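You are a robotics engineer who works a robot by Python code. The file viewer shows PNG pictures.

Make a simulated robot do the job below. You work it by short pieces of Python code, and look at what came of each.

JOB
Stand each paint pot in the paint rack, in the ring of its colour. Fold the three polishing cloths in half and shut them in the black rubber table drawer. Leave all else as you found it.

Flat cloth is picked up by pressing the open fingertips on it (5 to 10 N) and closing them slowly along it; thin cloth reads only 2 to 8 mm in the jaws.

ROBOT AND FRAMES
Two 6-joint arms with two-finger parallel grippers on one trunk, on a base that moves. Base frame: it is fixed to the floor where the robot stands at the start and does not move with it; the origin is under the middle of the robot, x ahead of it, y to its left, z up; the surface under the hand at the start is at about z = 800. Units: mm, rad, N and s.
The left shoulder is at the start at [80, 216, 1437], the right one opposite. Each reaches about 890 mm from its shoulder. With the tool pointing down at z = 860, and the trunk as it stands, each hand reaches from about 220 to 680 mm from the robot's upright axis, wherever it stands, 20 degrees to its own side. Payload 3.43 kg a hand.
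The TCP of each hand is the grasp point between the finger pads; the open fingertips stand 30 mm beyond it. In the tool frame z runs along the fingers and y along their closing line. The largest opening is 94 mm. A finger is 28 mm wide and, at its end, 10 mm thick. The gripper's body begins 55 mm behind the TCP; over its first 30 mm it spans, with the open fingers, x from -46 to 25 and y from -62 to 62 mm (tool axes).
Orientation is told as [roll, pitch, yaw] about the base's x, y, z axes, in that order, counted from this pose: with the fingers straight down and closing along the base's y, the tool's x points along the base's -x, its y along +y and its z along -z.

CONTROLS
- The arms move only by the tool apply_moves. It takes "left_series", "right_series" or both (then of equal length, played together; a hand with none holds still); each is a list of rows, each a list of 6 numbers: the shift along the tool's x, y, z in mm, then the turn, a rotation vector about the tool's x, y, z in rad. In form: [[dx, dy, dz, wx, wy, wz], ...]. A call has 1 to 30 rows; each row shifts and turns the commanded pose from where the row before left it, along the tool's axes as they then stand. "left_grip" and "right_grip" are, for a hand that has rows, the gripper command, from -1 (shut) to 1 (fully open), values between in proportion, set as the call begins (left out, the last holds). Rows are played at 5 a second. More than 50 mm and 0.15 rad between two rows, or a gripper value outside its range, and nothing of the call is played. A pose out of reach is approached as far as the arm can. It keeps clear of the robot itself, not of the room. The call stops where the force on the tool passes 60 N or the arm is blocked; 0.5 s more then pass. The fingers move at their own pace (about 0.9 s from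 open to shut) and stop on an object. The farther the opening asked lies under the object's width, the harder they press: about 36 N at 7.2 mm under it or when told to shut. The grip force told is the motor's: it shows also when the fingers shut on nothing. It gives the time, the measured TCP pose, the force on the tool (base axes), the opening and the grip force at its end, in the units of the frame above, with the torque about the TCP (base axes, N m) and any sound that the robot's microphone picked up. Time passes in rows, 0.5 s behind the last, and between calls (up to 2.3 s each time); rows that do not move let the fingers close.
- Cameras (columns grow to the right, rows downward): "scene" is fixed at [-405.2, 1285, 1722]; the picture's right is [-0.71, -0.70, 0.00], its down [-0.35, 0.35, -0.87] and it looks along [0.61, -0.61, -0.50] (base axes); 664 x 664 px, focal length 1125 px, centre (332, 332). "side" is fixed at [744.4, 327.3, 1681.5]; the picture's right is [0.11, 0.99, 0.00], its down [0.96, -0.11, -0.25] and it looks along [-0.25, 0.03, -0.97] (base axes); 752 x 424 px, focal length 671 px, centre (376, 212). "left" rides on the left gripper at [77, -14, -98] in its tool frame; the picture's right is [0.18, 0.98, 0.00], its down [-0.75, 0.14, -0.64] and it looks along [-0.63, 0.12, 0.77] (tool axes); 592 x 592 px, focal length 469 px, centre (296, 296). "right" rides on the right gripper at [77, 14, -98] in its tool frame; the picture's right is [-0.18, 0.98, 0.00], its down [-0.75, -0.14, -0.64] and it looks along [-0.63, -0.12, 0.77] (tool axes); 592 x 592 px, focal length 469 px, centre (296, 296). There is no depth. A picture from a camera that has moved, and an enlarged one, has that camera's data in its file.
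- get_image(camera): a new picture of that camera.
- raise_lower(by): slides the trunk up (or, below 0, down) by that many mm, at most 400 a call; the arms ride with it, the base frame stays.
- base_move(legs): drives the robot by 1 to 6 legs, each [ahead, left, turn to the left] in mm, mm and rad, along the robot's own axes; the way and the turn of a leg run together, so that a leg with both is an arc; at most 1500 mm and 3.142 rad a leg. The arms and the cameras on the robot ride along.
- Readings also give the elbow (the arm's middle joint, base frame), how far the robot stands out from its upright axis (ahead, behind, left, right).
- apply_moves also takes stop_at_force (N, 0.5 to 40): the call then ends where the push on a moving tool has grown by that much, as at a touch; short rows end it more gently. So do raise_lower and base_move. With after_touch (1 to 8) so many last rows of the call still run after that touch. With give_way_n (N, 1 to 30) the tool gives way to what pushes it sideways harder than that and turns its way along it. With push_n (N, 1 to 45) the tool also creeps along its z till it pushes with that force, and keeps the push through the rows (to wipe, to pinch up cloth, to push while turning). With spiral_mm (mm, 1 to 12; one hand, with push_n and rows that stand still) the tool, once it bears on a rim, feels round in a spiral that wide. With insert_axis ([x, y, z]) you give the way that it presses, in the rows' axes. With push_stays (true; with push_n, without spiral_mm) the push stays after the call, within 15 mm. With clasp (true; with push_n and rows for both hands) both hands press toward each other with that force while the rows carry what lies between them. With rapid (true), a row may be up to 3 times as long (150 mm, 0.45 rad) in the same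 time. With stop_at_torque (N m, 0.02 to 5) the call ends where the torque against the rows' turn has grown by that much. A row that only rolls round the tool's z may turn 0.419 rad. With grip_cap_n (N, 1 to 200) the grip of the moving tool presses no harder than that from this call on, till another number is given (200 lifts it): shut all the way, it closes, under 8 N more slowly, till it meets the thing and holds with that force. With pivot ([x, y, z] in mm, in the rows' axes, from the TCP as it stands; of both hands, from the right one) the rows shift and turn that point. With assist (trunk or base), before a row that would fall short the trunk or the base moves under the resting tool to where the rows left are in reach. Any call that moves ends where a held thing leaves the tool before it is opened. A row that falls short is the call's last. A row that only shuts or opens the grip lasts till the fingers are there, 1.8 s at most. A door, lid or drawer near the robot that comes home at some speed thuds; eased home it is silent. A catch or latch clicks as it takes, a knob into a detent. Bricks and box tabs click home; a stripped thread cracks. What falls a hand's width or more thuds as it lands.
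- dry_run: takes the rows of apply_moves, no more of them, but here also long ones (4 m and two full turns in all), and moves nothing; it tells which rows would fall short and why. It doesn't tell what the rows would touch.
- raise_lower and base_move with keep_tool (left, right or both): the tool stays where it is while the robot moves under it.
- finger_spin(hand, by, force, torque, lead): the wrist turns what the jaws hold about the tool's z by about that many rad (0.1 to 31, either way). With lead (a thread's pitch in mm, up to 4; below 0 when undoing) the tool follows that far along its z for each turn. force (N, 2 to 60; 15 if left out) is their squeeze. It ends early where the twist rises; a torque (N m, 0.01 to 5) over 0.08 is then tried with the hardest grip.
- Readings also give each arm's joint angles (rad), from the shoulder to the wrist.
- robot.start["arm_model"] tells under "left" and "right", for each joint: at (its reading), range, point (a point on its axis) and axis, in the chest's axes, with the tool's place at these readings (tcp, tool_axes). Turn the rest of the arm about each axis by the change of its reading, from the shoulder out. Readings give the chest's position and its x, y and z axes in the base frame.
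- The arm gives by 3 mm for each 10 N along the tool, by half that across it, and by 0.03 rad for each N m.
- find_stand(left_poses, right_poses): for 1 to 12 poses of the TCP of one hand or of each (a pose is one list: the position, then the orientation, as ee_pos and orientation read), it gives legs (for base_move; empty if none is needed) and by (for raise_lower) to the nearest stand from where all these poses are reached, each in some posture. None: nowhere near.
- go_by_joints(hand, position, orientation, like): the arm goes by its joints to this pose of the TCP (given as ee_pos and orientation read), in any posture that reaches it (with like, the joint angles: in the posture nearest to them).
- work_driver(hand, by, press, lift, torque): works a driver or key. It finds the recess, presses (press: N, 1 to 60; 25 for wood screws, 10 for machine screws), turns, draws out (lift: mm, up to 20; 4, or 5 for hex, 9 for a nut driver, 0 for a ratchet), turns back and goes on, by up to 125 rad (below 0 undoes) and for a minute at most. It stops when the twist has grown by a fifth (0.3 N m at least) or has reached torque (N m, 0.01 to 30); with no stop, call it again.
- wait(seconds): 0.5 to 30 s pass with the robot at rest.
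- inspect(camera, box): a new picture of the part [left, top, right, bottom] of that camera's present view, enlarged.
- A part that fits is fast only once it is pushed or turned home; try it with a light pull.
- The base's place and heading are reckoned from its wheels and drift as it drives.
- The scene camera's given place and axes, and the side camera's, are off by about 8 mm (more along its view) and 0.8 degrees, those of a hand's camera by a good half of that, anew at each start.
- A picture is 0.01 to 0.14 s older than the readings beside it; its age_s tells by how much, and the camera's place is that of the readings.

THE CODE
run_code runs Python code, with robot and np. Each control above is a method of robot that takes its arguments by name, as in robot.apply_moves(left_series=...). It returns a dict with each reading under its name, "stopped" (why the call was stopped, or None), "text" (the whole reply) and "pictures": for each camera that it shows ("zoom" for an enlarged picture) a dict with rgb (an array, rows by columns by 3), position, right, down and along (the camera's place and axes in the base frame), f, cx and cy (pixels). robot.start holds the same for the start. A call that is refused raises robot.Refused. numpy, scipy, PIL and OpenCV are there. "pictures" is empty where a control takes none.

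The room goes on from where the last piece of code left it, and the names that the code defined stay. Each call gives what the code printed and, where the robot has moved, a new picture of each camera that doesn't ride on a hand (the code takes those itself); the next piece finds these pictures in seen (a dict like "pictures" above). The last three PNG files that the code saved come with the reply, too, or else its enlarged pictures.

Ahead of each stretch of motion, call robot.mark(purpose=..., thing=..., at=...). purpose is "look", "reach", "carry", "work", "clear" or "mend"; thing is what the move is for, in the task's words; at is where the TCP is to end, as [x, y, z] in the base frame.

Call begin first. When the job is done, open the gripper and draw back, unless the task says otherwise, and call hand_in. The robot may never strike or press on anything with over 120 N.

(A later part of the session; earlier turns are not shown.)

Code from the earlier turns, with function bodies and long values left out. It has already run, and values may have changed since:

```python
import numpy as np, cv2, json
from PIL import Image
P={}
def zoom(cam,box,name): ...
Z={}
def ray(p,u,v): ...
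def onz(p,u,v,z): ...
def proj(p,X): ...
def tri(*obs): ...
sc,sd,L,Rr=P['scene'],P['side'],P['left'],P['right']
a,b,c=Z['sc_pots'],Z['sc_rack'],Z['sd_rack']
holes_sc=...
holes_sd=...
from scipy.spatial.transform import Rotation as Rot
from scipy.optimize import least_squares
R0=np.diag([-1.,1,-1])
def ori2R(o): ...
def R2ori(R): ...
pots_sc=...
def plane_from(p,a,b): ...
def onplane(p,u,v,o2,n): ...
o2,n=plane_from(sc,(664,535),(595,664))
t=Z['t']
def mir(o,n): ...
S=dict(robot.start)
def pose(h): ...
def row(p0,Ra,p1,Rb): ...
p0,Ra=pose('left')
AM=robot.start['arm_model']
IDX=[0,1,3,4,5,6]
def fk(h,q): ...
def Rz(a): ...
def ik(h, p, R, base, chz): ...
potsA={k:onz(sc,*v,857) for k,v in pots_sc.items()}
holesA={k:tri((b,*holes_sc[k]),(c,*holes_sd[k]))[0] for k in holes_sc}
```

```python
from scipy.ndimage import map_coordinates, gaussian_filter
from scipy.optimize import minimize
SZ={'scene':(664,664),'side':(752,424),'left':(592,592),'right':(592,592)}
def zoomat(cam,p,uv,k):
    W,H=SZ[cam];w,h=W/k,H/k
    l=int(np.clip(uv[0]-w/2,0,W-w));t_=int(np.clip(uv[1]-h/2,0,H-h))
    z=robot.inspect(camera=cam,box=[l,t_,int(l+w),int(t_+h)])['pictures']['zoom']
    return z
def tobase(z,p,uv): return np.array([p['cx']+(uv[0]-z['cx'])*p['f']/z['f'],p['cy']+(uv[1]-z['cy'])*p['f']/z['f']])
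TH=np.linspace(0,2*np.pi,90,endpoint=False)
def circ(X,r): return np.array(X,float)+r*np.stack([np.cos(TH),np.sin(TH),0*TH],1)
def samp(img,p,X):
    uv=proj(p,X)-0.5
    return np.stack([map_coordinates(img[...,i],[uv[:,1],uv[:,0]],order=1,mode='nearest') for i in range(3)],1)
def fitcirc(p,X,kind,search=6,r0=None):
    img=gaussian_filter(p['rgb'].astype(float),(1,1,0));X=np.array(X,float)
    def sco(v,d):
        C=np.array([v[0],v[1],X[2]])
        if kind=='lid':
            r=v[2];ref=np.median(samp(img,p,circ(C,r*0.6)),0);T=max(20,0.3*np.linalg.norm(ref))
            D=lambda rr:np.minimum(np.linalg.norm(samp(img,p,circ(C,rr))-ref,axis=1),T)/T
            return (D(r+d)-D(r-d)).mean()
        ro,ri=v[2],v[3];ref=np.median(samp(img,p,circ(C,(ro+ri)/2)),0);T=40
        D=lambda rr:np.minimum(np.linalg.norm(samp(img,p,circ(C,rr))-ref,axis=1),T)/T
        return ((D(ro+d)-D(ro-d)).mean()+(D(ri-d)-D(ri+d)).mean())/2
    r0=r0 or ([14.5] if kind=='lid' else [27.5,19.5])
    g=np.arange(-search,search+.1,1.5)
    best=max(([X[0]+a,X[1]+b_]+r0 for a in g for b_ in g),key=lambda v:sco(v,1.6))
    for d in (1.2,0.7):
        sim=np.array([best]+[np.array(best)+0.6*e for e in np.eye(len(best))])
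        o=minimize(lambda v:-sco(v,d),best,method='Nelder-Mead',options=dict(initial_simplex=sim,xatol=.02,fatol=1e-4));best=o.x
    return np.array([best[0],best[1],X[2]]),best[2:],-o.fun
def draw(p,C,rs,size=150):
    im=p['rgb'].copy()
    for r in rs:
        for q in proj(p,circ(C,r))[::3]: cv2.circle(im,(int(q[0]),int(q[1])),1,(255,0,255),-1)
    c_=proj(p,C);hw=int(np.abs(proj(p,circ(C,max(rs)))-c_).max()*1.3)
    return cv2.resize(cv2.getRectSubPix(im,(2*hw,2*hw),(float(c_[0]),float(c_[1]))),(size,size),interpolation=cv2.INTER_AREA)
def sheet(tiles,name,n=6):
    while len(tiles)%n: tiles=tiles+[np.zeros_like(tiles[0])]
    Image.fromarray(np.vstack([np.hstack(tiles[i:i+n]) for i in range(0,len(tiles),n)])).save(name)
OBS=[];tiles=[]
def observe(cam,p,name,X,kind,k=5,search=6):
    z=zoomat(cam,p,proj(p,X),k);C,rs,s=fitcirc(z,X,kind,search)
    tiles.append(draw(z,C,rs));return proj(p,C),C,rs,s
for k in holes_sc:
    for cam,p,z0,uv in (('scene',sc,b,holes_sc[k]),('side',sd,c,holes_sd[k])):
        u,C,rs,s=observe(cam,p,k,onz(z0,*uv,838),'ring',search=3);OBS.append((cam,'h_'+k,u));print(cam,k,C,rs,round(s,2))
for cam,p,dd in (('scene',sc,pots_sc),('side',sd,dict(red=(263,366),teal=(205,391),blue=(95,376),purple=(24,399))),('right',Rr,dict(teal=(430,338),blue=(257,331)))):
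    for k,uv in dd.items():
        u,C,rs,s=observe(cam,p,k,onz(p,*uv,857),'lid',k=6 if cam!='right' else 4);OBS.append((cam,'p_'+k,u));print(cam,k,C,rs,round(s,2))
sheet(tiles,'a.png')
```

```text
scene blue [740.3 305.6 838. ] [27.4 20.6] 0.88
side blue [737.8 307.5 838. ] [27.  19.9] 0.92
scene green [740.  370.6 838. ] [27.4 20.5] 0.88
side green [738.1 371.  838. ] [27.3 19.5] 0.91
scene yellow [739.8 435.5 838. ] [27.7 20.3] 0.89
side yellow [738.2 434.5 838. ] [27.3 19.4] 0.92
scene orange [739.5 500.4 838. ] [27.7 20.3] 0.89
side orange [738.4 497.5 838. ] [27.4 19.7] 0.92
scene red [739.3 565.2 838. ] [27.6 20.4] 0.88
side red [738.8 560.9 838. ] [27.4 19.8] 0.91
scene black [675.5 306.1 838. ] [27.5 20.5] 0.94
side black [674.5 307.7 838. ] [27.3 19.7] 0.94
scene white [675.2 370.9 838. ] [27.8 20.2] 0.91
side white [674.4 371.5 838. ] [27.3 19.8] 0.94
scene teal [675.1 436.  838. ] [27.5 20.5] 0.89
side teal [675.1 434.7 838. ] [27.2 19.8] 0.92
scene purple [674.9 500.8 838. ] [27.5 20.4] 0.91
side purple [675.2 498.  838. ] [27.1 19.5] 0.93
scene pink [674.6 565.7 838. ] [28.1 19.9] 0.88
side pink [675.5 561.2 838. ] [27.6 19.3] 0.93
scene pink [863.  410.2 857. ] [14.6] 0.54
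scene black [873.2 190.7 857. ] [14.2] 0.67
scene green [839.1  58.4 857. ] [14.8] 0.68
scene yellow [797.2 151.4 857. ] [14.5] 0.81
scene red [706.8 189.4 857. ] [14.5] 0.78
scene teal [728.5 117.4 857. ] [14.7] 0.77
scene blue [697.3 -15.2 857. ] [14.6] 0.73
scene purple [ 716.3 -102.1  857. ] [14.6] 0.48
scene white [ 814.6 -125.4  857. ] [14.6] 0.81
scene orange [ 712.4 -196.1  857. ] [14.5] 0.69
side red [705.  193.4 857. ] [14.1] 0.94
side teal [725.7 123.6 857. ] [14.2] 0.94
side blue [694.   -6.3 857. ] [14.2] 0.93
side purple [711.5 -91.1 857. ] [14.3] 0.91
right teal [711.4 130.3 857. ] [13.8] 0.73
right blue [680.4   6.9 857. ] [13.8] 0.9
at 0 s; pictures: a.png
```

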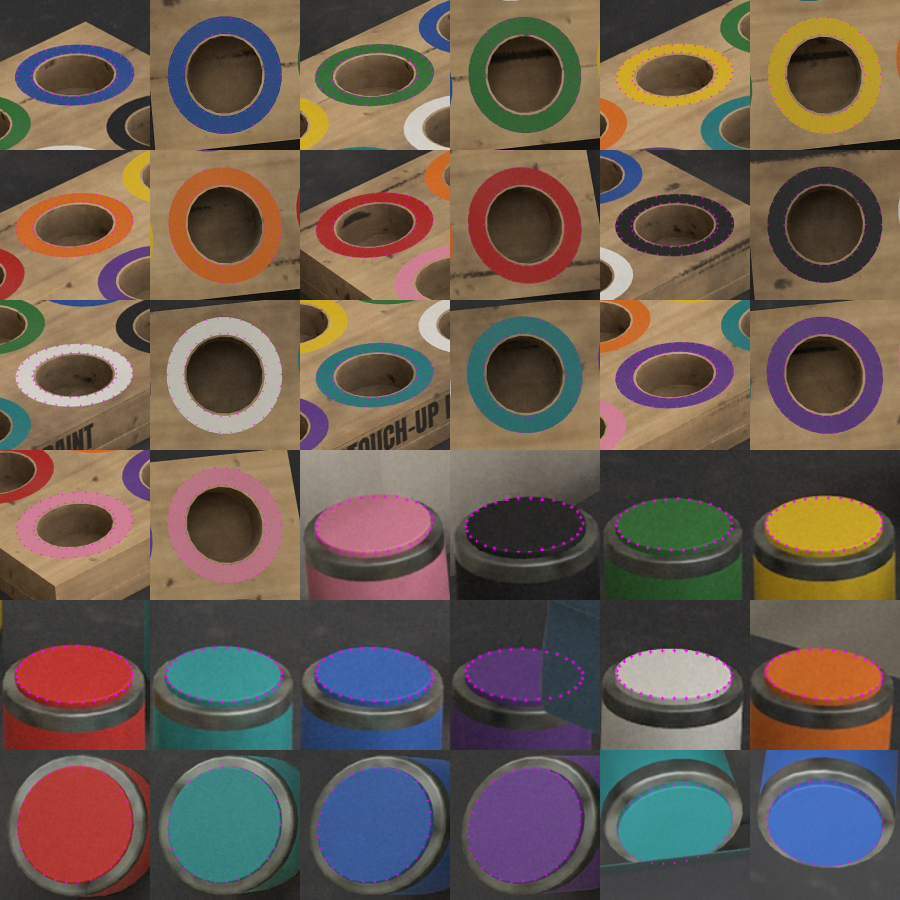

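```python
def corner(cam,p,uv,inward,k=6):
    z=zoomat(cam,p,uv,k);s=z['f']/p['f']
    c0=np.array([z['cx']+(uv[0]-p['cx'])*s,z['cy']+(uv[1]-p['cy'])*s])
    d=np.array(inward,float)-uv;d/=np.linalg.norm(d)
    img=gaussian_filter(z['rgb'].astype(float),(1,1,0))
    pin=(c0+d*10*s).astype(int);pout=(c0-d*6*s).astype(int)
    ci=img[pin[1],pin[0]];co=img[pout[1],pout[0]]
    m=(np.linalg.norm(img-ci,axis=2)<np.linalg.norm(img-co,axis=2)).astype(np.uint8)
    yy,xx=np.mgrid[:m.shape[0],:m.shape[1]];m[np.hypot(xx-c0[0],yy-c0[1])>12*s]=0
    n_,lab=cv2.connectedComponents(m);m=lab==lab[pin[1],pin[0]]
    pts=np.stack([xx[m],yy[m]],1)+0.5;sco=pts@d;q=pts[sco<sco.min()+1.0].mean(0)-d*1.5
    im=z['rgb'].copy();cv2.circle(im,(int(q[0]),int(q[1])),2,(255,0,255),-1)
    tiles.append(cv2.getRectSubPix(im,(150,150),(float(c0[0]),float(c0[1]))))
    return tobase(z,p,q)
tiles=[]
cen=dict(teal=[480,168,812],cream=[440,467,812],brown=[520,-130,812])
CO=[('teal','FL',dict(scene=(313,387),side=(347,285))),('teal','FR',dict(scene=(410,322),side=(157,325),right=(325,228))),
('teal','NR',dict(scene=(569,382),side=(131,118))),('teal','NL',dict(scene=(479,463),side=(307,85),left=(294,182))),
('cream','FR',dict(scene=(288,407),side=(391,271))),('cream','NR',dict(scene=(461,482),side=(340,74),left=(367,180))),
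('cream','NL',dict(scene=(352,591),side=(508,35))),('cream','FL',dict(side=(571,225))),
('brown','FL',dict(scene=(425,308),side=(119,338),right=(266,249))),('brown','NL',dict(scene=(584,365),side=(89,131))),('brown','FR',dict(scene=(500,255)))]
for cl,cn,dd in CO:
    for cam,uv in dd.items():
        p=P[cam];X=onz(p,*uv,812);inw=proj(p,X+0.1*(np.array(cen[cl])-X))
        u=corner(cam,p,np.array(uv,float),inw);OBS.append((cam,'c_'+cl+cn,u))
sheet(tiles,'a.png')
Z['lf1']=zoom('left',[90,160,210,280],'b.png');Z['lf2']=zoom('left',[410,210,530,330],'c.png')
```

```text
b.png (592, 592, 3) {'position': array([ 194. ,  267.1, 1081.4]), 'right': array([-0.2,  1. , -0. ]), 'down': array([0.8, 0.1, 0.6]), 'along': array([ 0.6,  0.1, -0.8]), 'f': 2314.2, 'cx': 1016.3, 'cy': 670.9, 'age_s': 0.038}
c.png (592, 592, 3) {'position': array([ 194. ,  267.1, 1081.4]), 'right': array([-0.2,  1. , -0. ]), 'down': array([0.8, 0.1, 0.6]), 'along': array([ 0.6,  0.1, -0.8]), 'f': 2314.2, 'cx': -562.4, 'cy': 424.3, 'age_s': 0.038}
at 0 s; pictures: a.png, b.png, c.png
```

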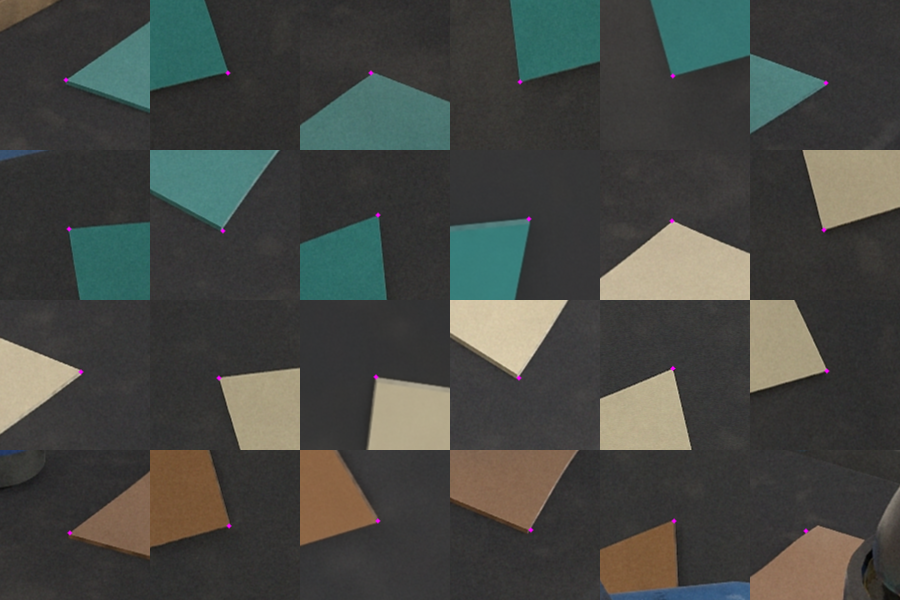

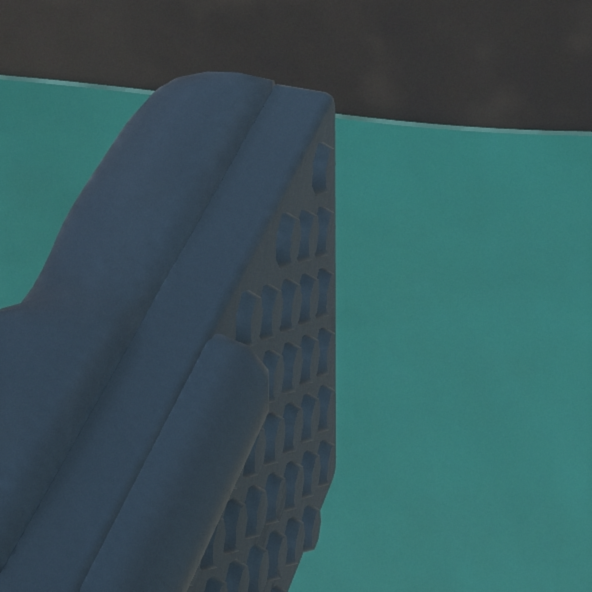

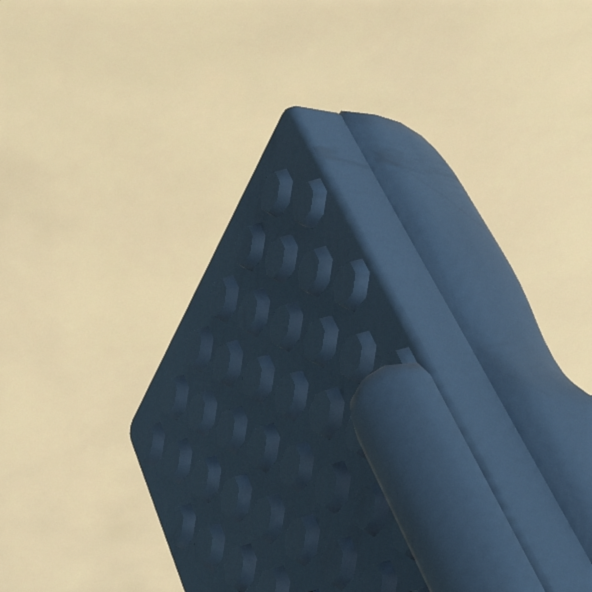

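```python
Z['rf1']=zoom('right',[80,180,200,300],'a.png');Z['rf2']=zoom('right',[420,125,540,245],'b.png');Z['lh']=zoom('left',[0,0,220,220],'c.png')
```

```text
a.png (592, 592, 3) {'position': array([ 451.1,   79.3, 1100.4]), 'right': array([ 0.2,  1. , -0. ]), 'down': array([ 0.8, -0.1,  0.6]), 'along': array([ 0.6, -0.1, -0.8]), 'f': 2314.2, 'cx': 1065.6, 'cy': 572.3, 'age_s': 0.04}
b.png (592, 592, 3) {'position': array([ 451.1,   79.3, 1100.4]), 'right': array([ 0.2,  1. , -0. ]), 'down': array([ 0.8, -0.1,  0.6]), 'along': array([ 0.6, -0.1, -0.8]), 'f': 2314.2, 'cx': -611.7, 'cy': 843.6, 'age_s': 0.04}
c.png (592, 592, 3) {'position': array([ 194. ,  267.1, 1081.4]), 'right': array([-0.2,  1. , -0. ]), 'down': array([0.8, 0.1, 0.6]), 'along': array([ 0.6,  0.1, -0.8]), 'f': 1262.3, 'cx': 796.5, 'cy': 796.5, 'age_s': 0.038}
at 0 s; pictures: a.png, b.png, c.png
```

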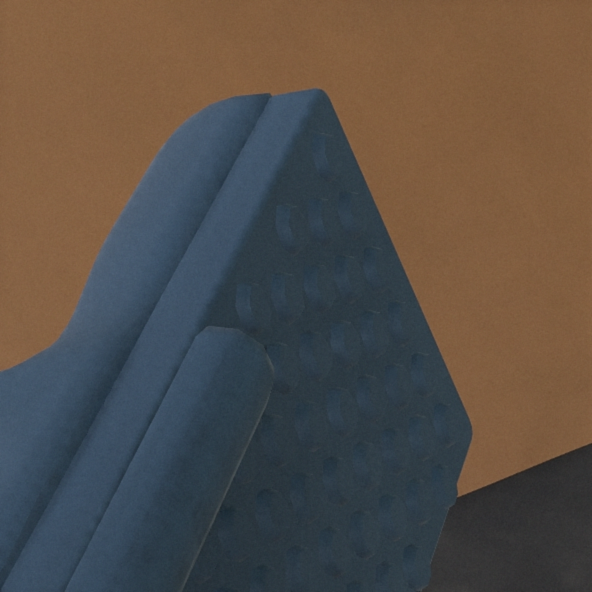

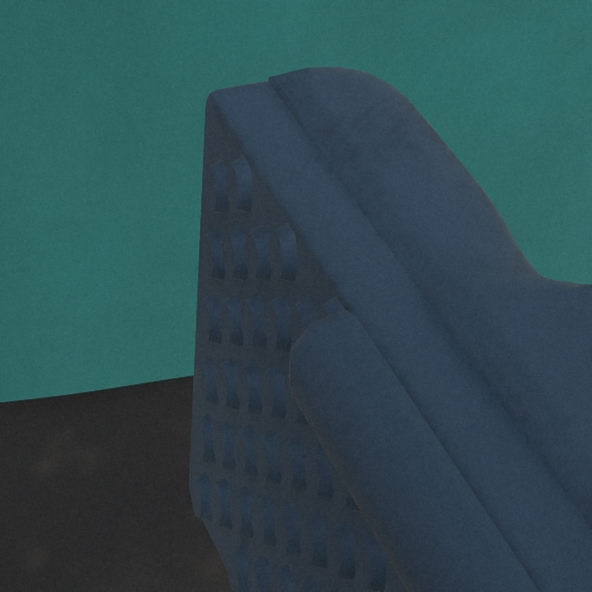

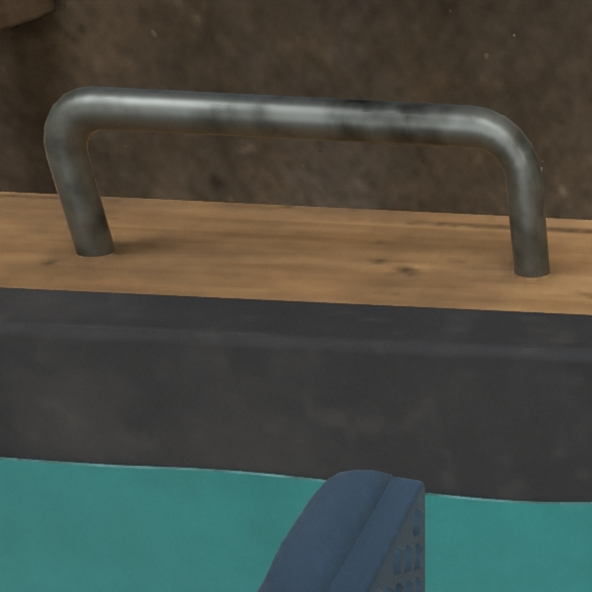

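```python
def slim(p): return {k:(np.array(v,float) if k in('position','right','down','along') else v) for k,v in p.items() if k!='rgb'}
OB=[dict(cam=cm,p=slim(P[cm]),st=0,lm=lm,uv=np.array(u),s=0.35 if lm[0]=='h' else 0.5) for cm,lm,u in OBS if lm!='c_brownFR' and not(cm=='scene' and lm=='p_purple')]
OB.append(dict(cam='scene',p=slim(sc),st=0,lm='p_purple',uv=[u for cm,lm,u in OBS if cm=='scene' and lm=='p_purple'][0],s=1.0))
def addtip(cam,z,uv,h,sx,sy,s):
    pp,RR=pose(h);OB.append(dict(cam=cam,p=slim(P[cam]),st=0,lm=('tip',pp,RR,sx,sy),uv=tobase(z,P[cam],uv),s=s))
addtip('left',Z['lf1'],(335,92),'left',1,-1,1);addtip('left',Z['lf1'],(335,476),'left',-1,-1,1.5)
addtip('left',Z['lf2'],(288,103),'left',1,1,1);addtip('left',Z['lf2'],(128,432),'left',-1,1,1)
addtip('right',Z['rf1'],(325,86),'right',1,-1,1);addtip('right',Z['rf1'],(474,432),'right',-1,-1,1)
addtip('right',Z['rf2'],(206,90),'right',1,1,1);addtip('right',Z['rf2'],(188,503),'right',-1,1,1.5)
zl=dict(f=7467.3,cx=-982.7,cy=79.7);zr=dict(f=7467.3,cx=-584.3,cy=1009.3)
addtip('scene',zl,(372,286),'left',-1,-1,.6);addtip('scene',zl,(492,337),'left',1,-1,.6)
addtip('scene',zr,(414,381),'right',-1,-1,.6);addtip('scene',zr,(511,417),'right',1,-1,.6)
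GRID=dict(black=(-.5,-2),white=(-.5,-1),teal=(-.5,0),purple=(-.5,1),pink=(-.5,2),blue=(.5,-2),green=(.5,-1),yellow=(.5,0),orange=(.5,1),red=(.5,2))
V={};PR={}
for cm in SZ:
    V['cam_'+cm]=np.zeros(6);PR['cam_'+cm]=(np.zeros(6),np.array([5,5,9,.009,.009,.009])*(1 if cm in('scene','side') else .55))
V['rack']=np.array([707,435,0,64,838.]);V['zp']=np.array([857.]);V['zc']=np.array([812.])
V['fing']=np.array([14,46.95,30.]);PR['fing']=(V['fing'].copy(),np.array([.5,.4,.5]))
for o in OB:
    if isinstance(o['lm'],str) and o['lm'][0] in 'pc' and o['lm'] not in V: V[o['lm']]=onz(o['p'],*o['uv'],857 if o['lm'][0]=='p' else 812)[:2]
def fix(p,cam,st=0,V_=None):
    V_=V_ or V;d=V_['cam_'+cam];M=np.stack([p['right'],p['down'],p['along']],1)
    q=dict(p);pos=np.array(p['position'])+M@d[:3];M=M@Rot.from_rotvec(d[3:]).as_matrix()
    if st and cam in('left','right'):
        s=V_['st%d'%st];B=Rz(s[2]);pos=B@pos+[s[0],s[1],0];M=B@M
    q.update(position=pos,right=M[:,0],down=M[:,1],along=M[:,2]);return q
def LM(lm,V_=None):
    V_=V_ or V
    if not isinstance(lm,str):
        _,pp,RR,sx,sy=lm;return pp+RR@(V_['fing']*[sx,sy,1])
    if lm[0]=='h':
        r=V_['rack'];return np.array([r[0],r[1],r[4]])+Rz(r[2])@np.array([*GRID[lm[2:]],0])*r[3]
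    if lm[0]=='x': return V_[lm]
    return np.array([*V_[lm],V_['zp' if lm[0]=='p' else 'zc'][0]])
def solve(verbose=True):
    keys=list(V);sz=[len(V[k]) for k in keys];x0=np.concatenate([V[k] for k in keys])
    def un(x): return dict(zip(keys,np.split(x,np.cumsum(sz)[:-1])))
    def res(x):
        V_=un(x);r=[];cache={}
        for o in OB:
            key=(o['cam'],o['st'],tuple(o['p']['position']),tuple(o['p']['along']),o['p']['f'])
            if key not in cache: cache[key]=fix(o['p'],o['cam'],o['st'],V_)
            r.append((proj(cache[key],LM(o['lm'],V_))-o['uv'])/o['s'])
        for k,(m,s) in PR.items(): r.append((V_[k]-m)/s)
        return np.concatenate(r)
    o=least_squares(res,x0,x_scale='jac',loss='soft_l1',f_scale=2);V.update(un(o.x))
    sd_=un(np.sqrt(np.diag(np.linalg.pinv(o.jac.T@o.jac))))
    r=res(o.x)[:2*len(OB)].reshape(-1,2)
    if verbose:
        print('rms',np.sqrt((r**2).mean()))
        for ob,e in zip(OB,r):
            if np.abs(e).max()>2.2: print('  big',ob['cam'],ob['lm'] if isinstance(ob['lm'],str) else 'tip',e)
    return sd_
sd_=solve()
with np.printoptions(precision=3):
    for k in V: print(k,V[k],'+-',sd_[k])
```

```text
rms 0.21147473037314915
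cam_scene [-6.179  0.273 16.886 -0.007 -0.002  0.002] +- [3.083 2.189 4.764 0.001 0.002 0.002]
cam_side [ 1.835  1.418  3.907 -0.003  0.008 -0.002] +- [2.729 3.285 2.465 0.003 0.003 0.002]
cam_left [-4.707 -4.994 -0.435  0.005 -0.002 -0.   ] +- [0.738 0.695 1.252 0.004 0.004 0.003]
cam_right [-1.864  2.58   1.96  -0.006 -0.    -0.004] +- [0.641 0.739 1.186 0.004 0.004 0.003]
rack [710.242 443.883  -0.004  63.944 827.451] +- [1.54  1.097 0.002 0.225 1.252]
zp [845.542] +- [1.214]
zc [800.692] +- [1.195]
fing [13.741 47.225 29.923] +- [0.163 0.359 0.494]
p_pink [864.643 418.498] +- [2.635 1.729]
p_black [872.826 202.75 ] +- [2.538 1.77 ]
p_green [838.039  72.851] +- [2.41  1.886]
p_yellow [797.592 163.74 ] +- [2.278 1.702]
p_red [708.673 200.684] +- [1.517 0.909]
p_teal [729.457 130.41 ] +- [1.552 0.819]
p_blue [697.58    0.161] +- [1.478 1.054]
p_white [ 812.453 -107.218] +- [2.404 2.261]
p_orange [ 711.39 -176.87] +- [2.178 2.411]
p_purple [715.386 -84.818] +- [1.629 1.445]
c_tealFL [615.495 313.019] +- [1.34  0.917]
c_tealFR [642.665  62.776] +- [1.281 0.854]
c_tealNR [351.529  34.625] +- [0.94  1.095]
c_tealNL [324.184 285.127] +- [0.783 0.687]
c_creamFR [604.948 371.44 ] +- [1.351 0.993]
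c_creamNR [315.33  330.632] +- [0.776 0.71 ]
c_creamNL [276.964 579.786] +- [1.155 1.403]
c_creamFL [567.062 620.426] +- [1.561 1.631]
c_brownFL [652.622  15.926] +- [1.335 1.002]
c_brownNL [362.634 -22.584] +- [0.985 1.221]
at 0 s; pictures: none, as the robot has not moved
```

```python
def upd(r,show=True):
    S.update({k:v for k,v in r.items() if k not in('pictures',)})
    if show:
        print('t',r.get('time'),'stopped:',r.get('stopped'))
        for h in('left','right'):
            print(' ',h,r[h+'_ee_pos'],r[h+'_orientation'],'F',r[h+'_ft_force'],'w',r[h+'_grip_width'],'gf',r[h+'_finger_force'])
        ex=[l for l in r['text'].split('\n') if not l.startswith(('time','left_','right_','trunk','robot x','stands','chest'))]
        if ex: print('  ',ex)
    return r
robot.mark(purpose='reach',thing='red paint pot',at=[700,201,900])
r=upd(robot.base_move(legs=[[80,0,-0.3]]));print(r['text'])
```

```text
t 1.9 stopped: None
  left [422.3, 173.3, 983.7] [0.0, 0.0, -0.307] F [0.1, -0.1, -0.2] w 93.9 gf 0.0
  right [602.7, -109.6, 1000.8] [0.0, 0.002, -0.307] F [-0.4, -1.2, 0.4] w 93.9 gf 0.1
time: 1.9
left_ee_pos: [422.3, 173.3, 983.7]
left_orientation: [0.0, 0.0, -0.307]
left_ft_force: [0.1, -0.1, -0.2]
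left_ft_torque: [-0.06, 0.1, -0.05]
left_grip_width: 93.9
left_finger_force: 0.0
left_joint angles: [0.33, -0.386, 0.0, 2.396, 0.0, -2.009, -0.33]
left_elbow: [118.0, 167.0, 1088.0]
right_ee_pos: [602.7, -109.6, 1000.8]
right_orientation: [0.0, 0.002, -0.307]
right_ft_force: [-0.4, -1.2, 0.4]
right_ft_torque: [0.23, 0.12, 0.12]
right_grip_width: 93.9
right_finger_force: 0.1
right_joint angles: [-0.56, 0.531, 0.0, 1.354, 0.0, -1.885, 0.56]
right_elbow: [298.0, -187.0, 1144.0]
trunk travel left (down, up): [-769.0, 71.0]
robot x, y, heading: [82.2, -12.7, -0.306]
stands out: [580.0, 410.0, 340.0, 360.0]
chest position: [80.1, -13.0, 1437.1]
chest axes: [[0.9533, -0.302, -0.0013], [0.302, 0.9533, 0.0006], [0.001, -0.001, 1.0]]
at 2 s; pictures: scene, side
```

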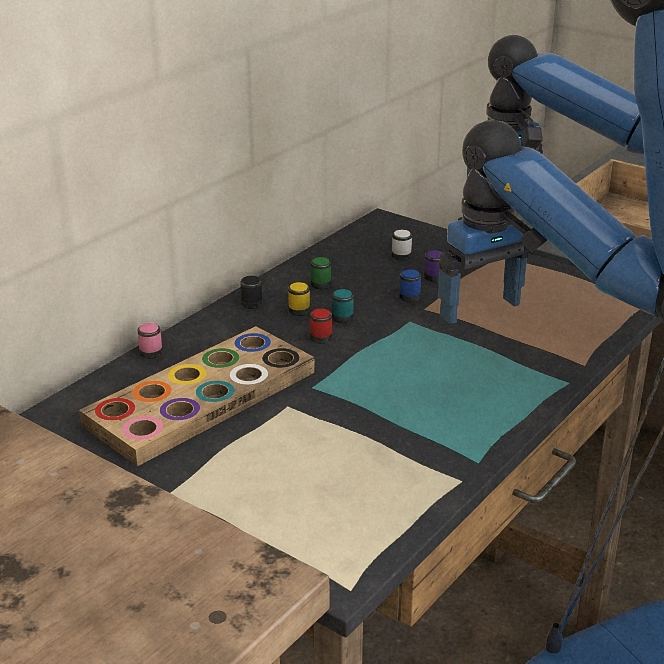

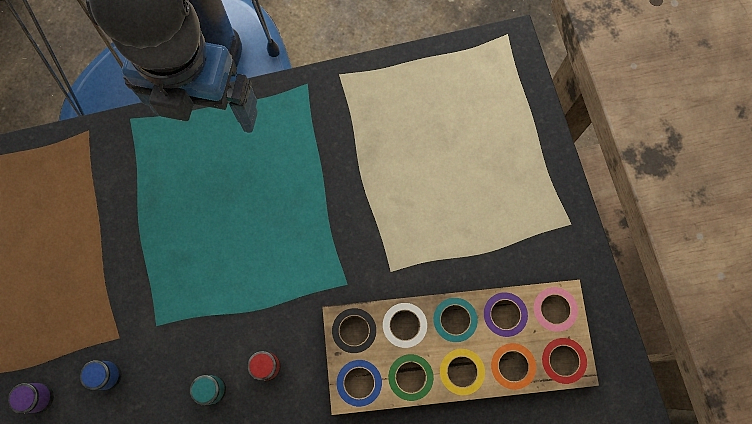

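```python
from scipy.spatial.transform import Slerp
def dense(pts,rad):
    pts=[np.array(p,float) for p in pts];out=[pts[0]]
    rads=rad if hasattr(rad,'__len__') else [rad]*len(pts)
    for i in range(1,len(pts)-1):
        a,b_,c_=pts[i-1],pts[i],pts[i+1];la=np.linalg.norm(a-b_);lc=np.linalg.norm(c_-b_)
        if la<1e-6 or lc<1e-6: continue
        ra=min(rads[i-1],la*(1 if i==1 else .5));rc=min(rads[i-1],lc*(1 if i==len(pts)-2 else .5))
        A=b_+(a-b_)/la*ra;C=b_+(c_-b_)/lc*rc
        for s in np.linspace(0,1,15): out.append((1-s)**2*A+2*s*(1-s)*b_+s*s*C)
    out.append(pts[-1]);return np.array(out)
def prof(n):
    w=np.ones(n)
    if n>=3: w[0]=w[-1]=.5
    if n>=7: w[0]=w[-1]=.35;w[1]=w[-2]=.75
    return np.cumsum(w)/w.sum()
def plan(h,pts,R1=None,step=42,rad=40,n=None,start=None,rfrac=(0,1)):
    p0,Ra=start or pose(h);R1=Ra if R1 is None else R1
    D=dense([p0]+list(pts),rad);s=np.r_[0,np.cumsum(np.linalg.norm(np.diff(D,axis=0),axis=1))];Lt=s[-1]
    ang=Rot.from_matrix(Ra.T@R1).magnitude();sl=Slerp([0,1],Rot.from_matrix([Ra,R1]))
    if n is None:
        n=1
        while np.diff(np.r_[0,prof(n)]).max()*max(Lt/step,ang/0.135/(rfrac[1]-rfrac[0]))>1: n+=1
    f=prof(n)
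    return [(np.array([np.interp(x*Lt,s,D[:,i]) for i in range(3)]),sl(np.clip((x-rfrac[0])/(rfrac[1]-rfrac[0]),0,1)).as_matrix()) for x in f]
def torows(h,poses,start=None):
    p0,Ra=start or pose(h);rows=[]
    for p1,Rb in poses:
        rows.append([float(v) for v in row(p0,Ra,p1,Rb)]);p0,Ra=np.array(p1,float),Rb
    return rows
def G(w): return float(np.clip(w/47-1,-1,1))
def play(left=None,right=None,lg=None,rg=None,dry=False,show=True,**kw):
    a={}
    if left is not None and right is not None:
        n=max(len(left),len(right));left=left+[left[-1]]*(n-len(left));right=right+[right[-1]]*(n-len(right))
    if left is not None: a['left_series']=torows('left',left)
    if right is not None: a['right_series']=torows('right',right)
    if dry: return robot.dry_run(**a)['text']
    if lg is not None: a['left_grip']=G(lg)
    if rg is not None: a['right_grip']=G(rg)
    return upd(robot.apply_moves(**a,**kw),show)
def both(lp,lR,rp,rR,**k):
    n=max(len(plan('left',lp,lR,**k)),len(plan('right',rp,rR,**k)))
    return plan('left',lp,lR,n=n,**k),plan('right',rp,rR,n=n,**k)
RT=ori2R([0,-0.35,0]);RP=ori2R([0,-0.5,-0.1])
B1=(80,-13,-0.307)
for h,p_,R_ in(('left',[630,215,945],RT),('right',[490,-260,945],RP)):
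    q,a1,a2,el=ik(h,p_,R_,B1,1300);print(h,q,a1,a2-0.115,el)
l_,r_=both([[630,215,945]],RT,[[490,-260,945]],RP)
print(len(l_),play(l_,r_,dry=True))
```

```text
left {'az': np.float64(0.4438017920195866), 'q2': np.float64(0.23708009563478916), 'q4': np.float64(1.9756914699983597), 'q6': np.float64(1.8654518657567087)} 305.6681951538643 0.026548134243291374 [306.  180.1 946.1]
right {'az': np.float64(0.28193652568360894), 'q2': np.float64(0.115114061795485), 'q4': np.float64(2.0789384805971904), 'q6': np.float64(1.6951534694414017)} 335.2660607019793 0.19684653055859846 [ 132.7 -243.7  938.3]
7 every row is in reach
at 2 s; pictures: scene, side
```

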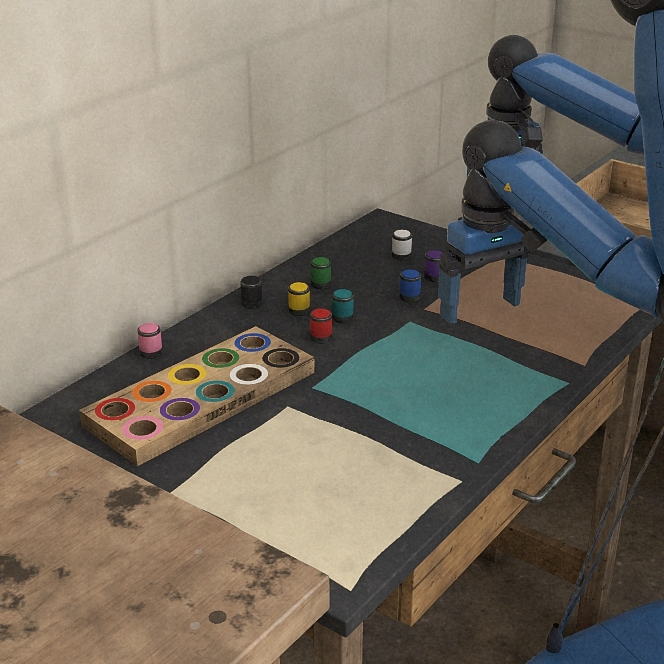

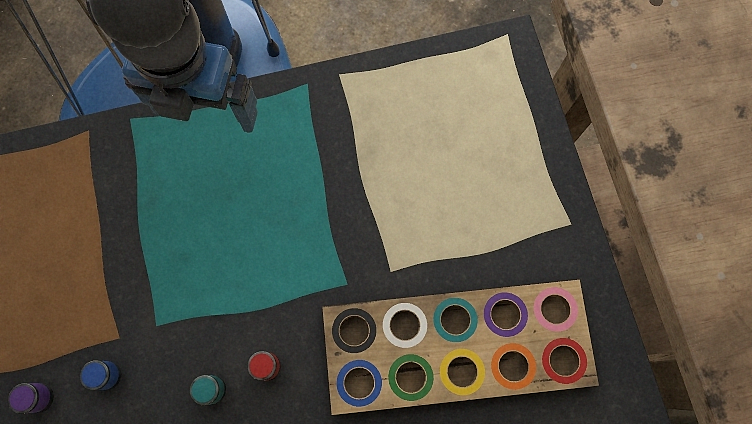

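```python
HR=[]
def snap(cam):
    return robot.get_image(camera=cam)['pictures'][cam]
for chz in (1300,1315,1330):
    m1=[];m2=[]
    for k in GRID:
        for X,zs in((LM('p_'+k),(840,912)),(LM('h_'+k),(848,912))):
            for z in zs:
                q,a1,a2,el=ik('left',np.array([X[0],X[1],z])-19*RT[:,2],RT,B1,chz);m1.append(a1);m2.append(a2-.115 if q else 9)
    print(chz,min(m1),min(m2))
robot.mark(purpose='reach',thing='red paint pot',at=[640,215,935])
l_,r_=both([[640,215,935]],RT,[[490,-260,945]],RP)
play(l_,r_,lg=60)
r=upd(robot.raise_lower(by=-125,keep_tool='both'));print(r['chest position'],r['left_joint angles'],r['left_elbow'],r['right_elbow'])
p=snap('left');Image.fromarray(p['rgb']).save('a.png')
```

```text
1300 16.251902151000422 0.11994482438189612
1315 10.497881234580177 0.16398751416388135
1330 4.461447105728666 0.2081965382161035
t 4.0 stopped: None
  left [639.9, 216.6, 935.3] [-0.002, -0.349, 0.003] F [-0.9, 0.4, 0.5] w 60.0 gf 0.1
  right [488.7, -258.3, 946.0] [-0.004, -0.501, -0.103] F [-1.4, -0.2, -0.4] w 93.9 gf 0.0
   ["left joints allow a turn about the tool's z of: [2.793, -3.142]", "right joints allow a turn about the tool's z of: [2.793, -2.967]"]
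t 6.3 stopped: None
  left [639.8, 216.0, 936.5] [-0.002, -0.349, 0.003] F [0.6, 0.1, -1.0] w 60.0 gf 0.0
  right [489.5, -258.9, 946.3] [-0.003, -0.501, -0.096] F [-1.0, -0.3, -0.9] w 93.9 gf 0.0
[78.9, -11.6, 1311.8] [0.438, 0.127, 0.0, 2.128, 0.047, -1.908, -0.105] [302.0, 181.0, 957.0] [125.0, -242.0, 949.0]
at 6 s; pictures: scene, side, a.png
```

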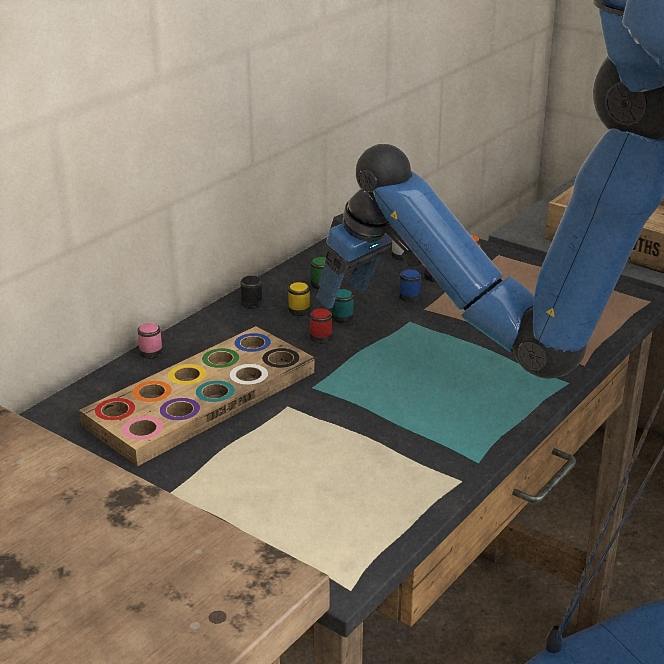

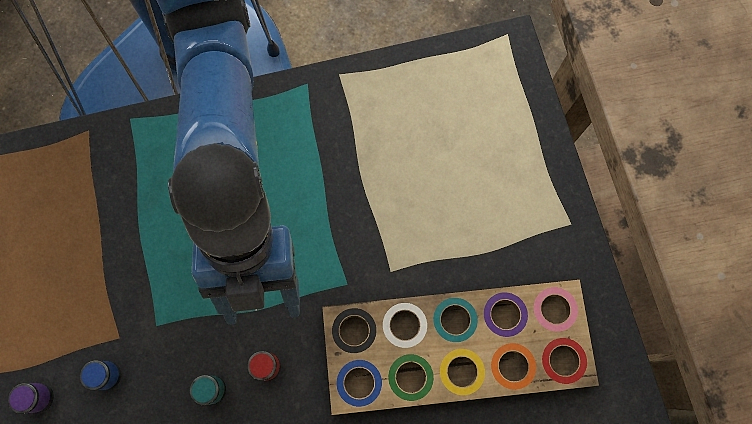

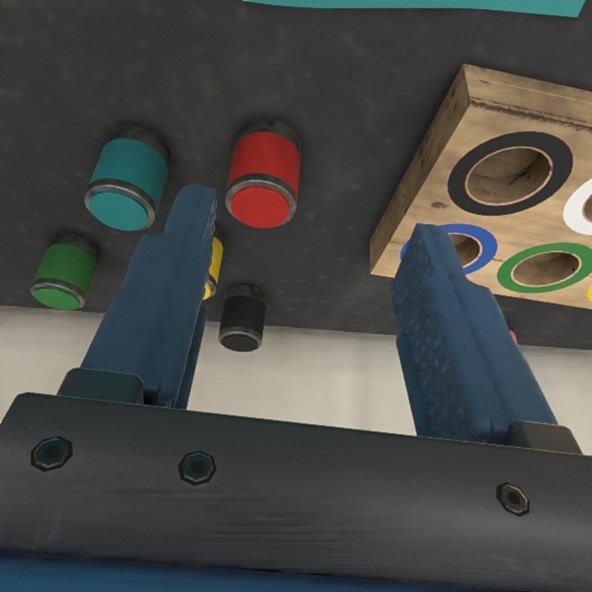

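```python
V['st1']=np.zeros(3);PR['st1']=(np.zeros(3),np.array([6,6,.01]))
ST=1
def harvest(cam,lms,search=6,add=True,p=None,sg=1.0):
    p=p or snap(cam);pf=fix(p,cam,ST);out={}
    for lm in lms:
        X=LM(lm)
        if lm[0]=='c':
            cl=lm[2:-2];uv=proj(pf,X);u=corner(cam,p,uv,proj(pf,X+0.1*(np.array(cen[cl][:2]+[801])-X)),k=3);C=onz(pf,*u,X[2]);rs=0;s=1
        else:
            C,rs,s=fitcirc(pf,X,'lid' if lm[0]=='p' else 'ring',search,r0=[14.4] if lm[0]=='p' else [27.5,20.]);u=proj(pf,C);tiles.append(draw(pf,C,rs))
        print(lm,'d',C-X,'r',rs,'score',round(s,2));out[lm]=C
        if add and s>0.55: OB.append(dict(cam=cam,p=slim(p),st=ST,lm=lm,uv=u,s=sg))
    return out
tiles=[]
harvest('left',['p_red','p_teal','p_green','p_black','h_black','h_green','c_tealFL'],search=9,sg=0.7)
sheet(tiles,'a.png',4)
sd_=solve()
def rep(keys):
    with np.printoptions(precision=3):
        for k in keys: print(k,V[k],'+-',sd_[k])
rep(['cam_left','st1','rack','zp','zc','p_red'])
```

```text
p_red d [ 1.9 -0.5  0. ] r [14.3] score 0.69
p_teal d [ 2.3 -0.9  0. ] r [14.2] score 0.7
p_green d [ 2.9 -1.3  0. ] r [14.4] score 0.41
p_black d [-0.9 -1.2  0. ] r [13.9] score 0.73
h_black d [ 2.1 -0.7  0. ] r [26.8 20.5] score 0.88
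h_green d [ 2.5 -0.7  0. ] r [26.4 20.8] score 0.65
c_tealFL d [ 2.2 -0.6  0. ] r 0 score 1
rms 0.2420116326708714
cam_left [-4.663 -5.269 -0.549  0.003 -0.002 -0.001] +- [0.623 0.599 1.11  0.003 0.004 0.002]
st1 [-1.823 -0.256  0.001] +- [1.432 2.787 0.004]
rack [710.168 443.793  -0.004  63.915 827.653] +- [1.5   1.036 0.002 0.218 1.087]
zp [845.683] +- [1.097]
zc [800.838] +- [1.097]
p_red [708.563 200.83 ] +- [1.467 0.754]
at 6 s; pictures: a.png
```

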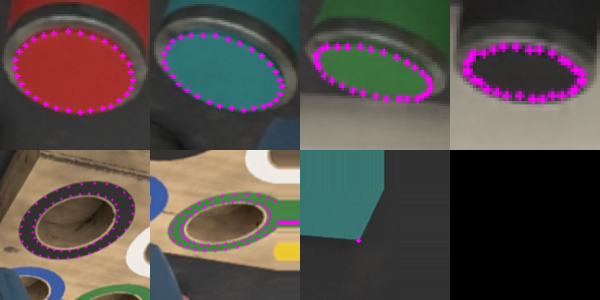

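```python
def told(X):
    s=V['st%d'%ST];return Rz(s[2]).T@(np.array(X,float)-[s[0],s[1],0])
def true(X):
    s=V['st%d'%ST];return Rz(s[2])@np.array(X,float)+[s[0],s[1],0]
UP=np.array([0,0,1.])
def grasp_tcp(k): return told(LM('p_'+k))-5.2*UP-19*RT[:,2]
T=grasp_tcp('red')
robot.mark(purpose='reach',thing='red paint pot',at=[float(v) for v in T])
play(plan('left',[T+[-8,0,55],T+32*UP],RT,rad=25))
tiles=[];p=snap('left');Image.fromarray(p['rgb']).save('b.png')
harvest('left',['p_red','p_teal','h_blue','h_green'],search=4,sg=0.8,p=p);sheet(tiles,'a.png',4)
sd_=solve();rep(['cam_left','st1','rack','zp','zc','p_red']);print(T,grasp_tcp('red'))
```

```text
t 7.6 stopped: None
  left [703.9, 200.0, 889.3] [-0.002, -0.347, 0.004] F [0.9, 2.3, -0.1] w 60.0 gf 0.0
  right [489.3, -258.8, 945.8] [-0.003, -0.499, -0.096] F [-0.7, -0.7, -1.2] w 93.9 gf 0.0
   ["left joints allow a turn about the tool's z of: [2.793, -2.967]"]
p_red d [-0.6 -0.4  0. ] r [14.6] score 0.68
p_teal d [ 0.1 -0.7  0. ] r [14.4] score 0.68
h_blue d [-0.  -0.2  0. ] r [26.9 20.9] score 0.52
h_green d [ 0. -1.  0.] r [26.4 18.8] score 0.05
rms 0.2717888483537106
cam_left [-4.219 -5.107 -0.336  0.004 -0.004 -0.   ] +- [0.478 0.518 1.086 0.002 0.003 0.002]
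st1 [-1.469 -1.603  0.004] +- [1.369 2.582 0.004]
rack [709.876 443.662  -0.003  63.891 827.545] +- [1.476 0.998 0.002 0.213 1.036]
zp [845.603] +- [1.028]
zc [800.797] +- [1.056]
p_red [708.194 200.836] +- [1.414 0.709]
[704.2 200.1 858.3] [703.9 199.8 858.3]
at 8 s; pictures: scene, side, b.png, a.png
```

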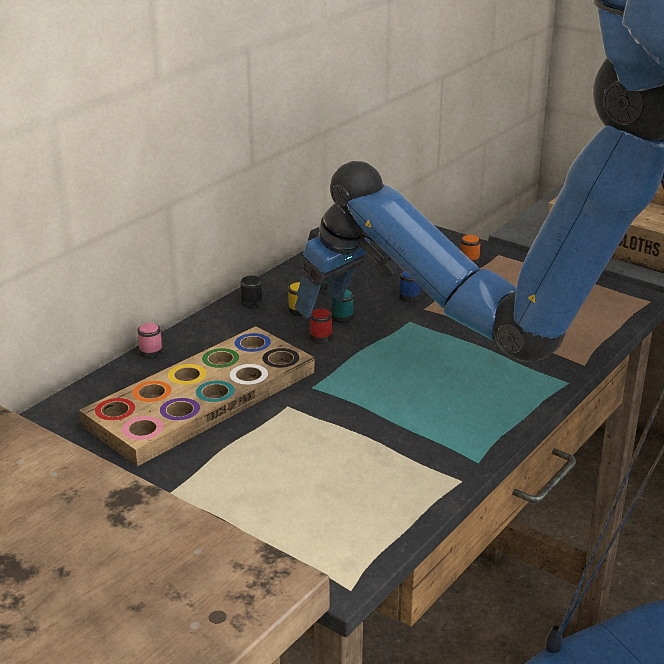

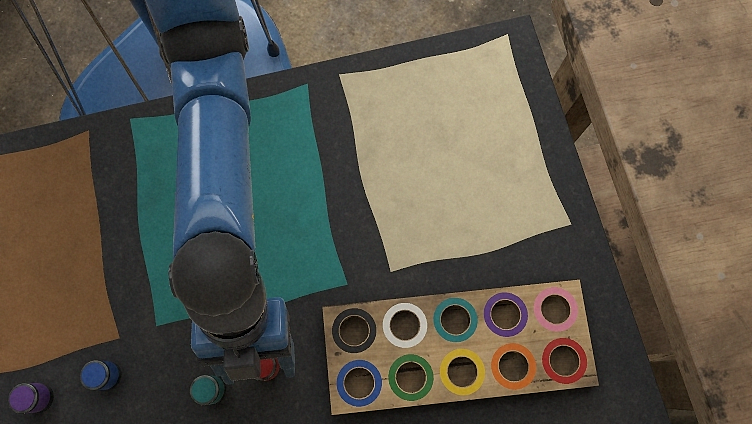

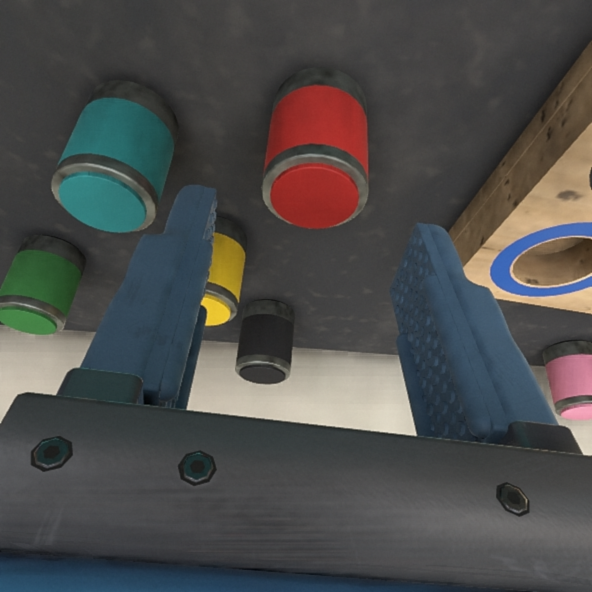

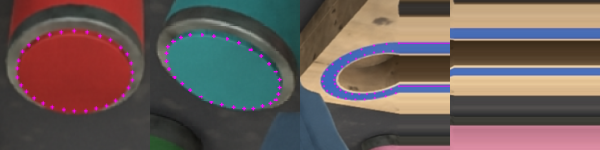

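```python
T=grasp_tcp('red')
play(plan('left',[T],RT,step=20),show=False)
p=snap('left');tiles=[];c0=harvest('left',['p_red'],search=3,p=p,add=False)
play([(T,RT)],lg=29)
p2=snap('left');c1=harvest('left',['p_red'],search=3,p=p2,add=False)
Image.fromarray(p2['rgb']).save('b.png');sheet(tiles,'a.png',2)
pp,RR=pose('left');print('in hand',RR.T@(told(c1['p_red'])-pp), 'world offset',told(c1['p_red'])-pp)
```

```text
p_red d [0.5 0.4 0. ] r [13.9] score 0.64
t 9.0 stopped: None
  left [703.8, 200.2, 858.1] [0.005, -0.353, 0.0] F [0.7, 0.4, 0.3] w 33.8 gf 17.0
  right [489.4, -258.9, 945.7] [-0.003, -0.499, -0.096] F [-0.9, -0.4, -0.9] w 93.9 gf 0.0
   ["left joints allow a turn about the tool's z of: [2.793, -2.967]"]
p_red d [1.2 0.8 0. ] r [13.7] score 0.45
in hand [-3.   0.3 14.4] world offset [  7.8   0.4 -12.5]
at 9 s; pictures: scene, side, b.png, a.png
```

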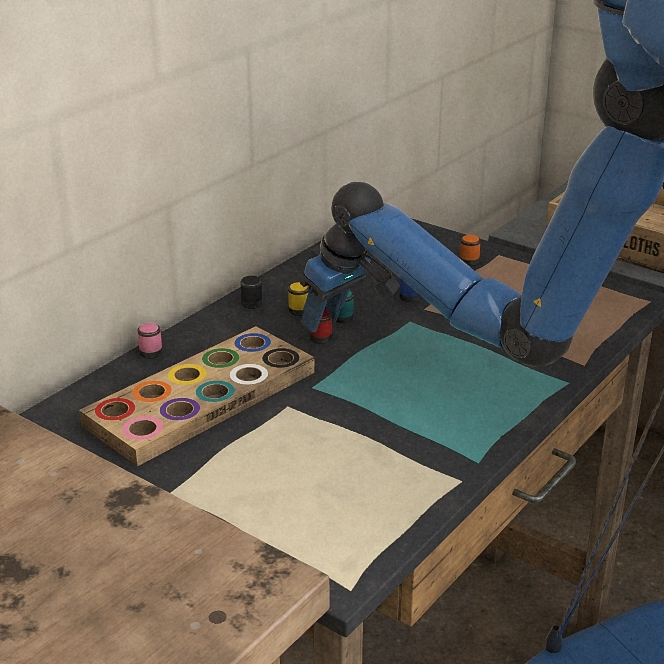

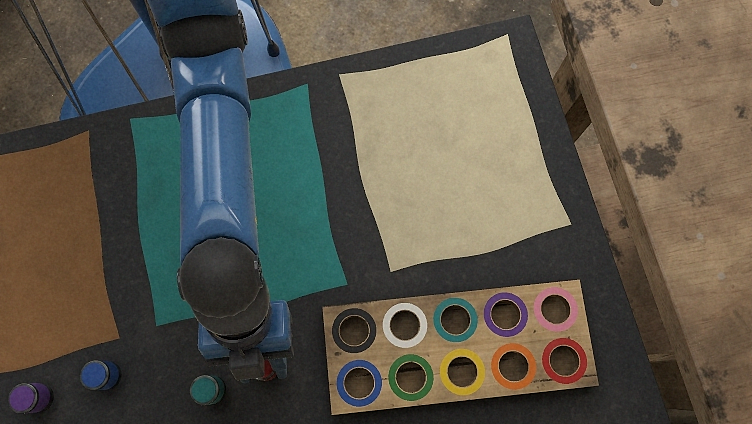

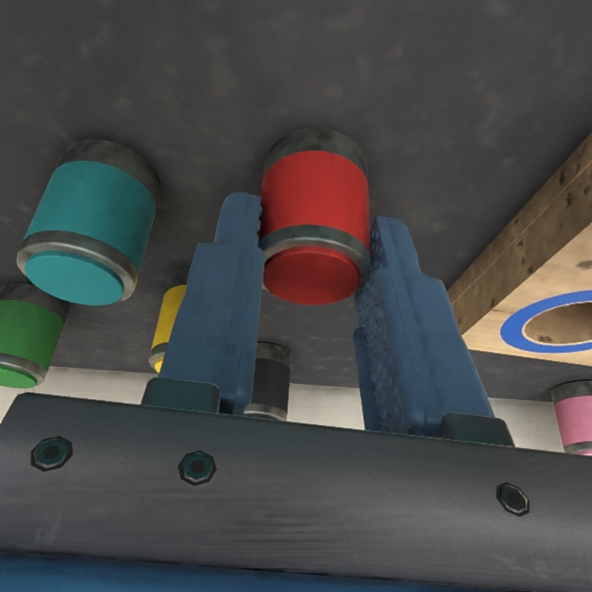

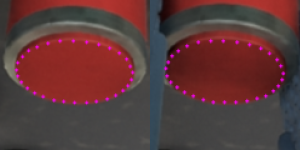

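```python
OFF=np.array([7.1,0.2,-12.6])
def hole_tcp(k,gap,off=None):
    H=told(LM('h_'+k));return H+(gap+45.3)*UP-(OFF if off is None else off)
T0,_=pose('left');T=hole_tcp('red',8)
robot.mark(purpose='carry',thing='red paint pot',at=[float(v) for v in hole_tcp('red',-19)])
zc=T[2]+22
play(plan('left',[[T0[0],T0[1],zc],[T[0],T[1],zc],T],RT,rad=[35,25]))
tiles=[];p=snap('left');Image.fromarray(p['rgb']).save('b.png')
harvest('left',['h_red','h_pink','h_purple','h_orange'],search=3,sg=0.8,p=p,add=False);sheet(tiles,'a.png',4)
```

```text
t 12.1 stopped: None
  left [738.9, 570.5, 890.9] [-0.009, -0.351, 0.004] F [-0.3, -0.4, 0.0] w 33.4 gf 21.4
  right [489.5, -259.0, 945.5] [-0.003, -0.499, -0.096] F [-0.5, -1.0, -1.0] w 93.9 gf 0.0
   ["left joints allow a turn about the tool's z of: [2.269, -3.665]"]
h_red d [-1.   1.2  0. ] r [27.4 20. ] score 0.5
h_pink d [3.7 1.1 0. ] r [23.8 15.5] score 0.34
h_purple d [9.4 2.6 0. ] r [26.  18.3] score 0.15
h_orange d [-0.9  1.3  0. ] r [27.1 20.2] score 0.82
at 12 s; pictures: scene, side, b.png, a.png
```

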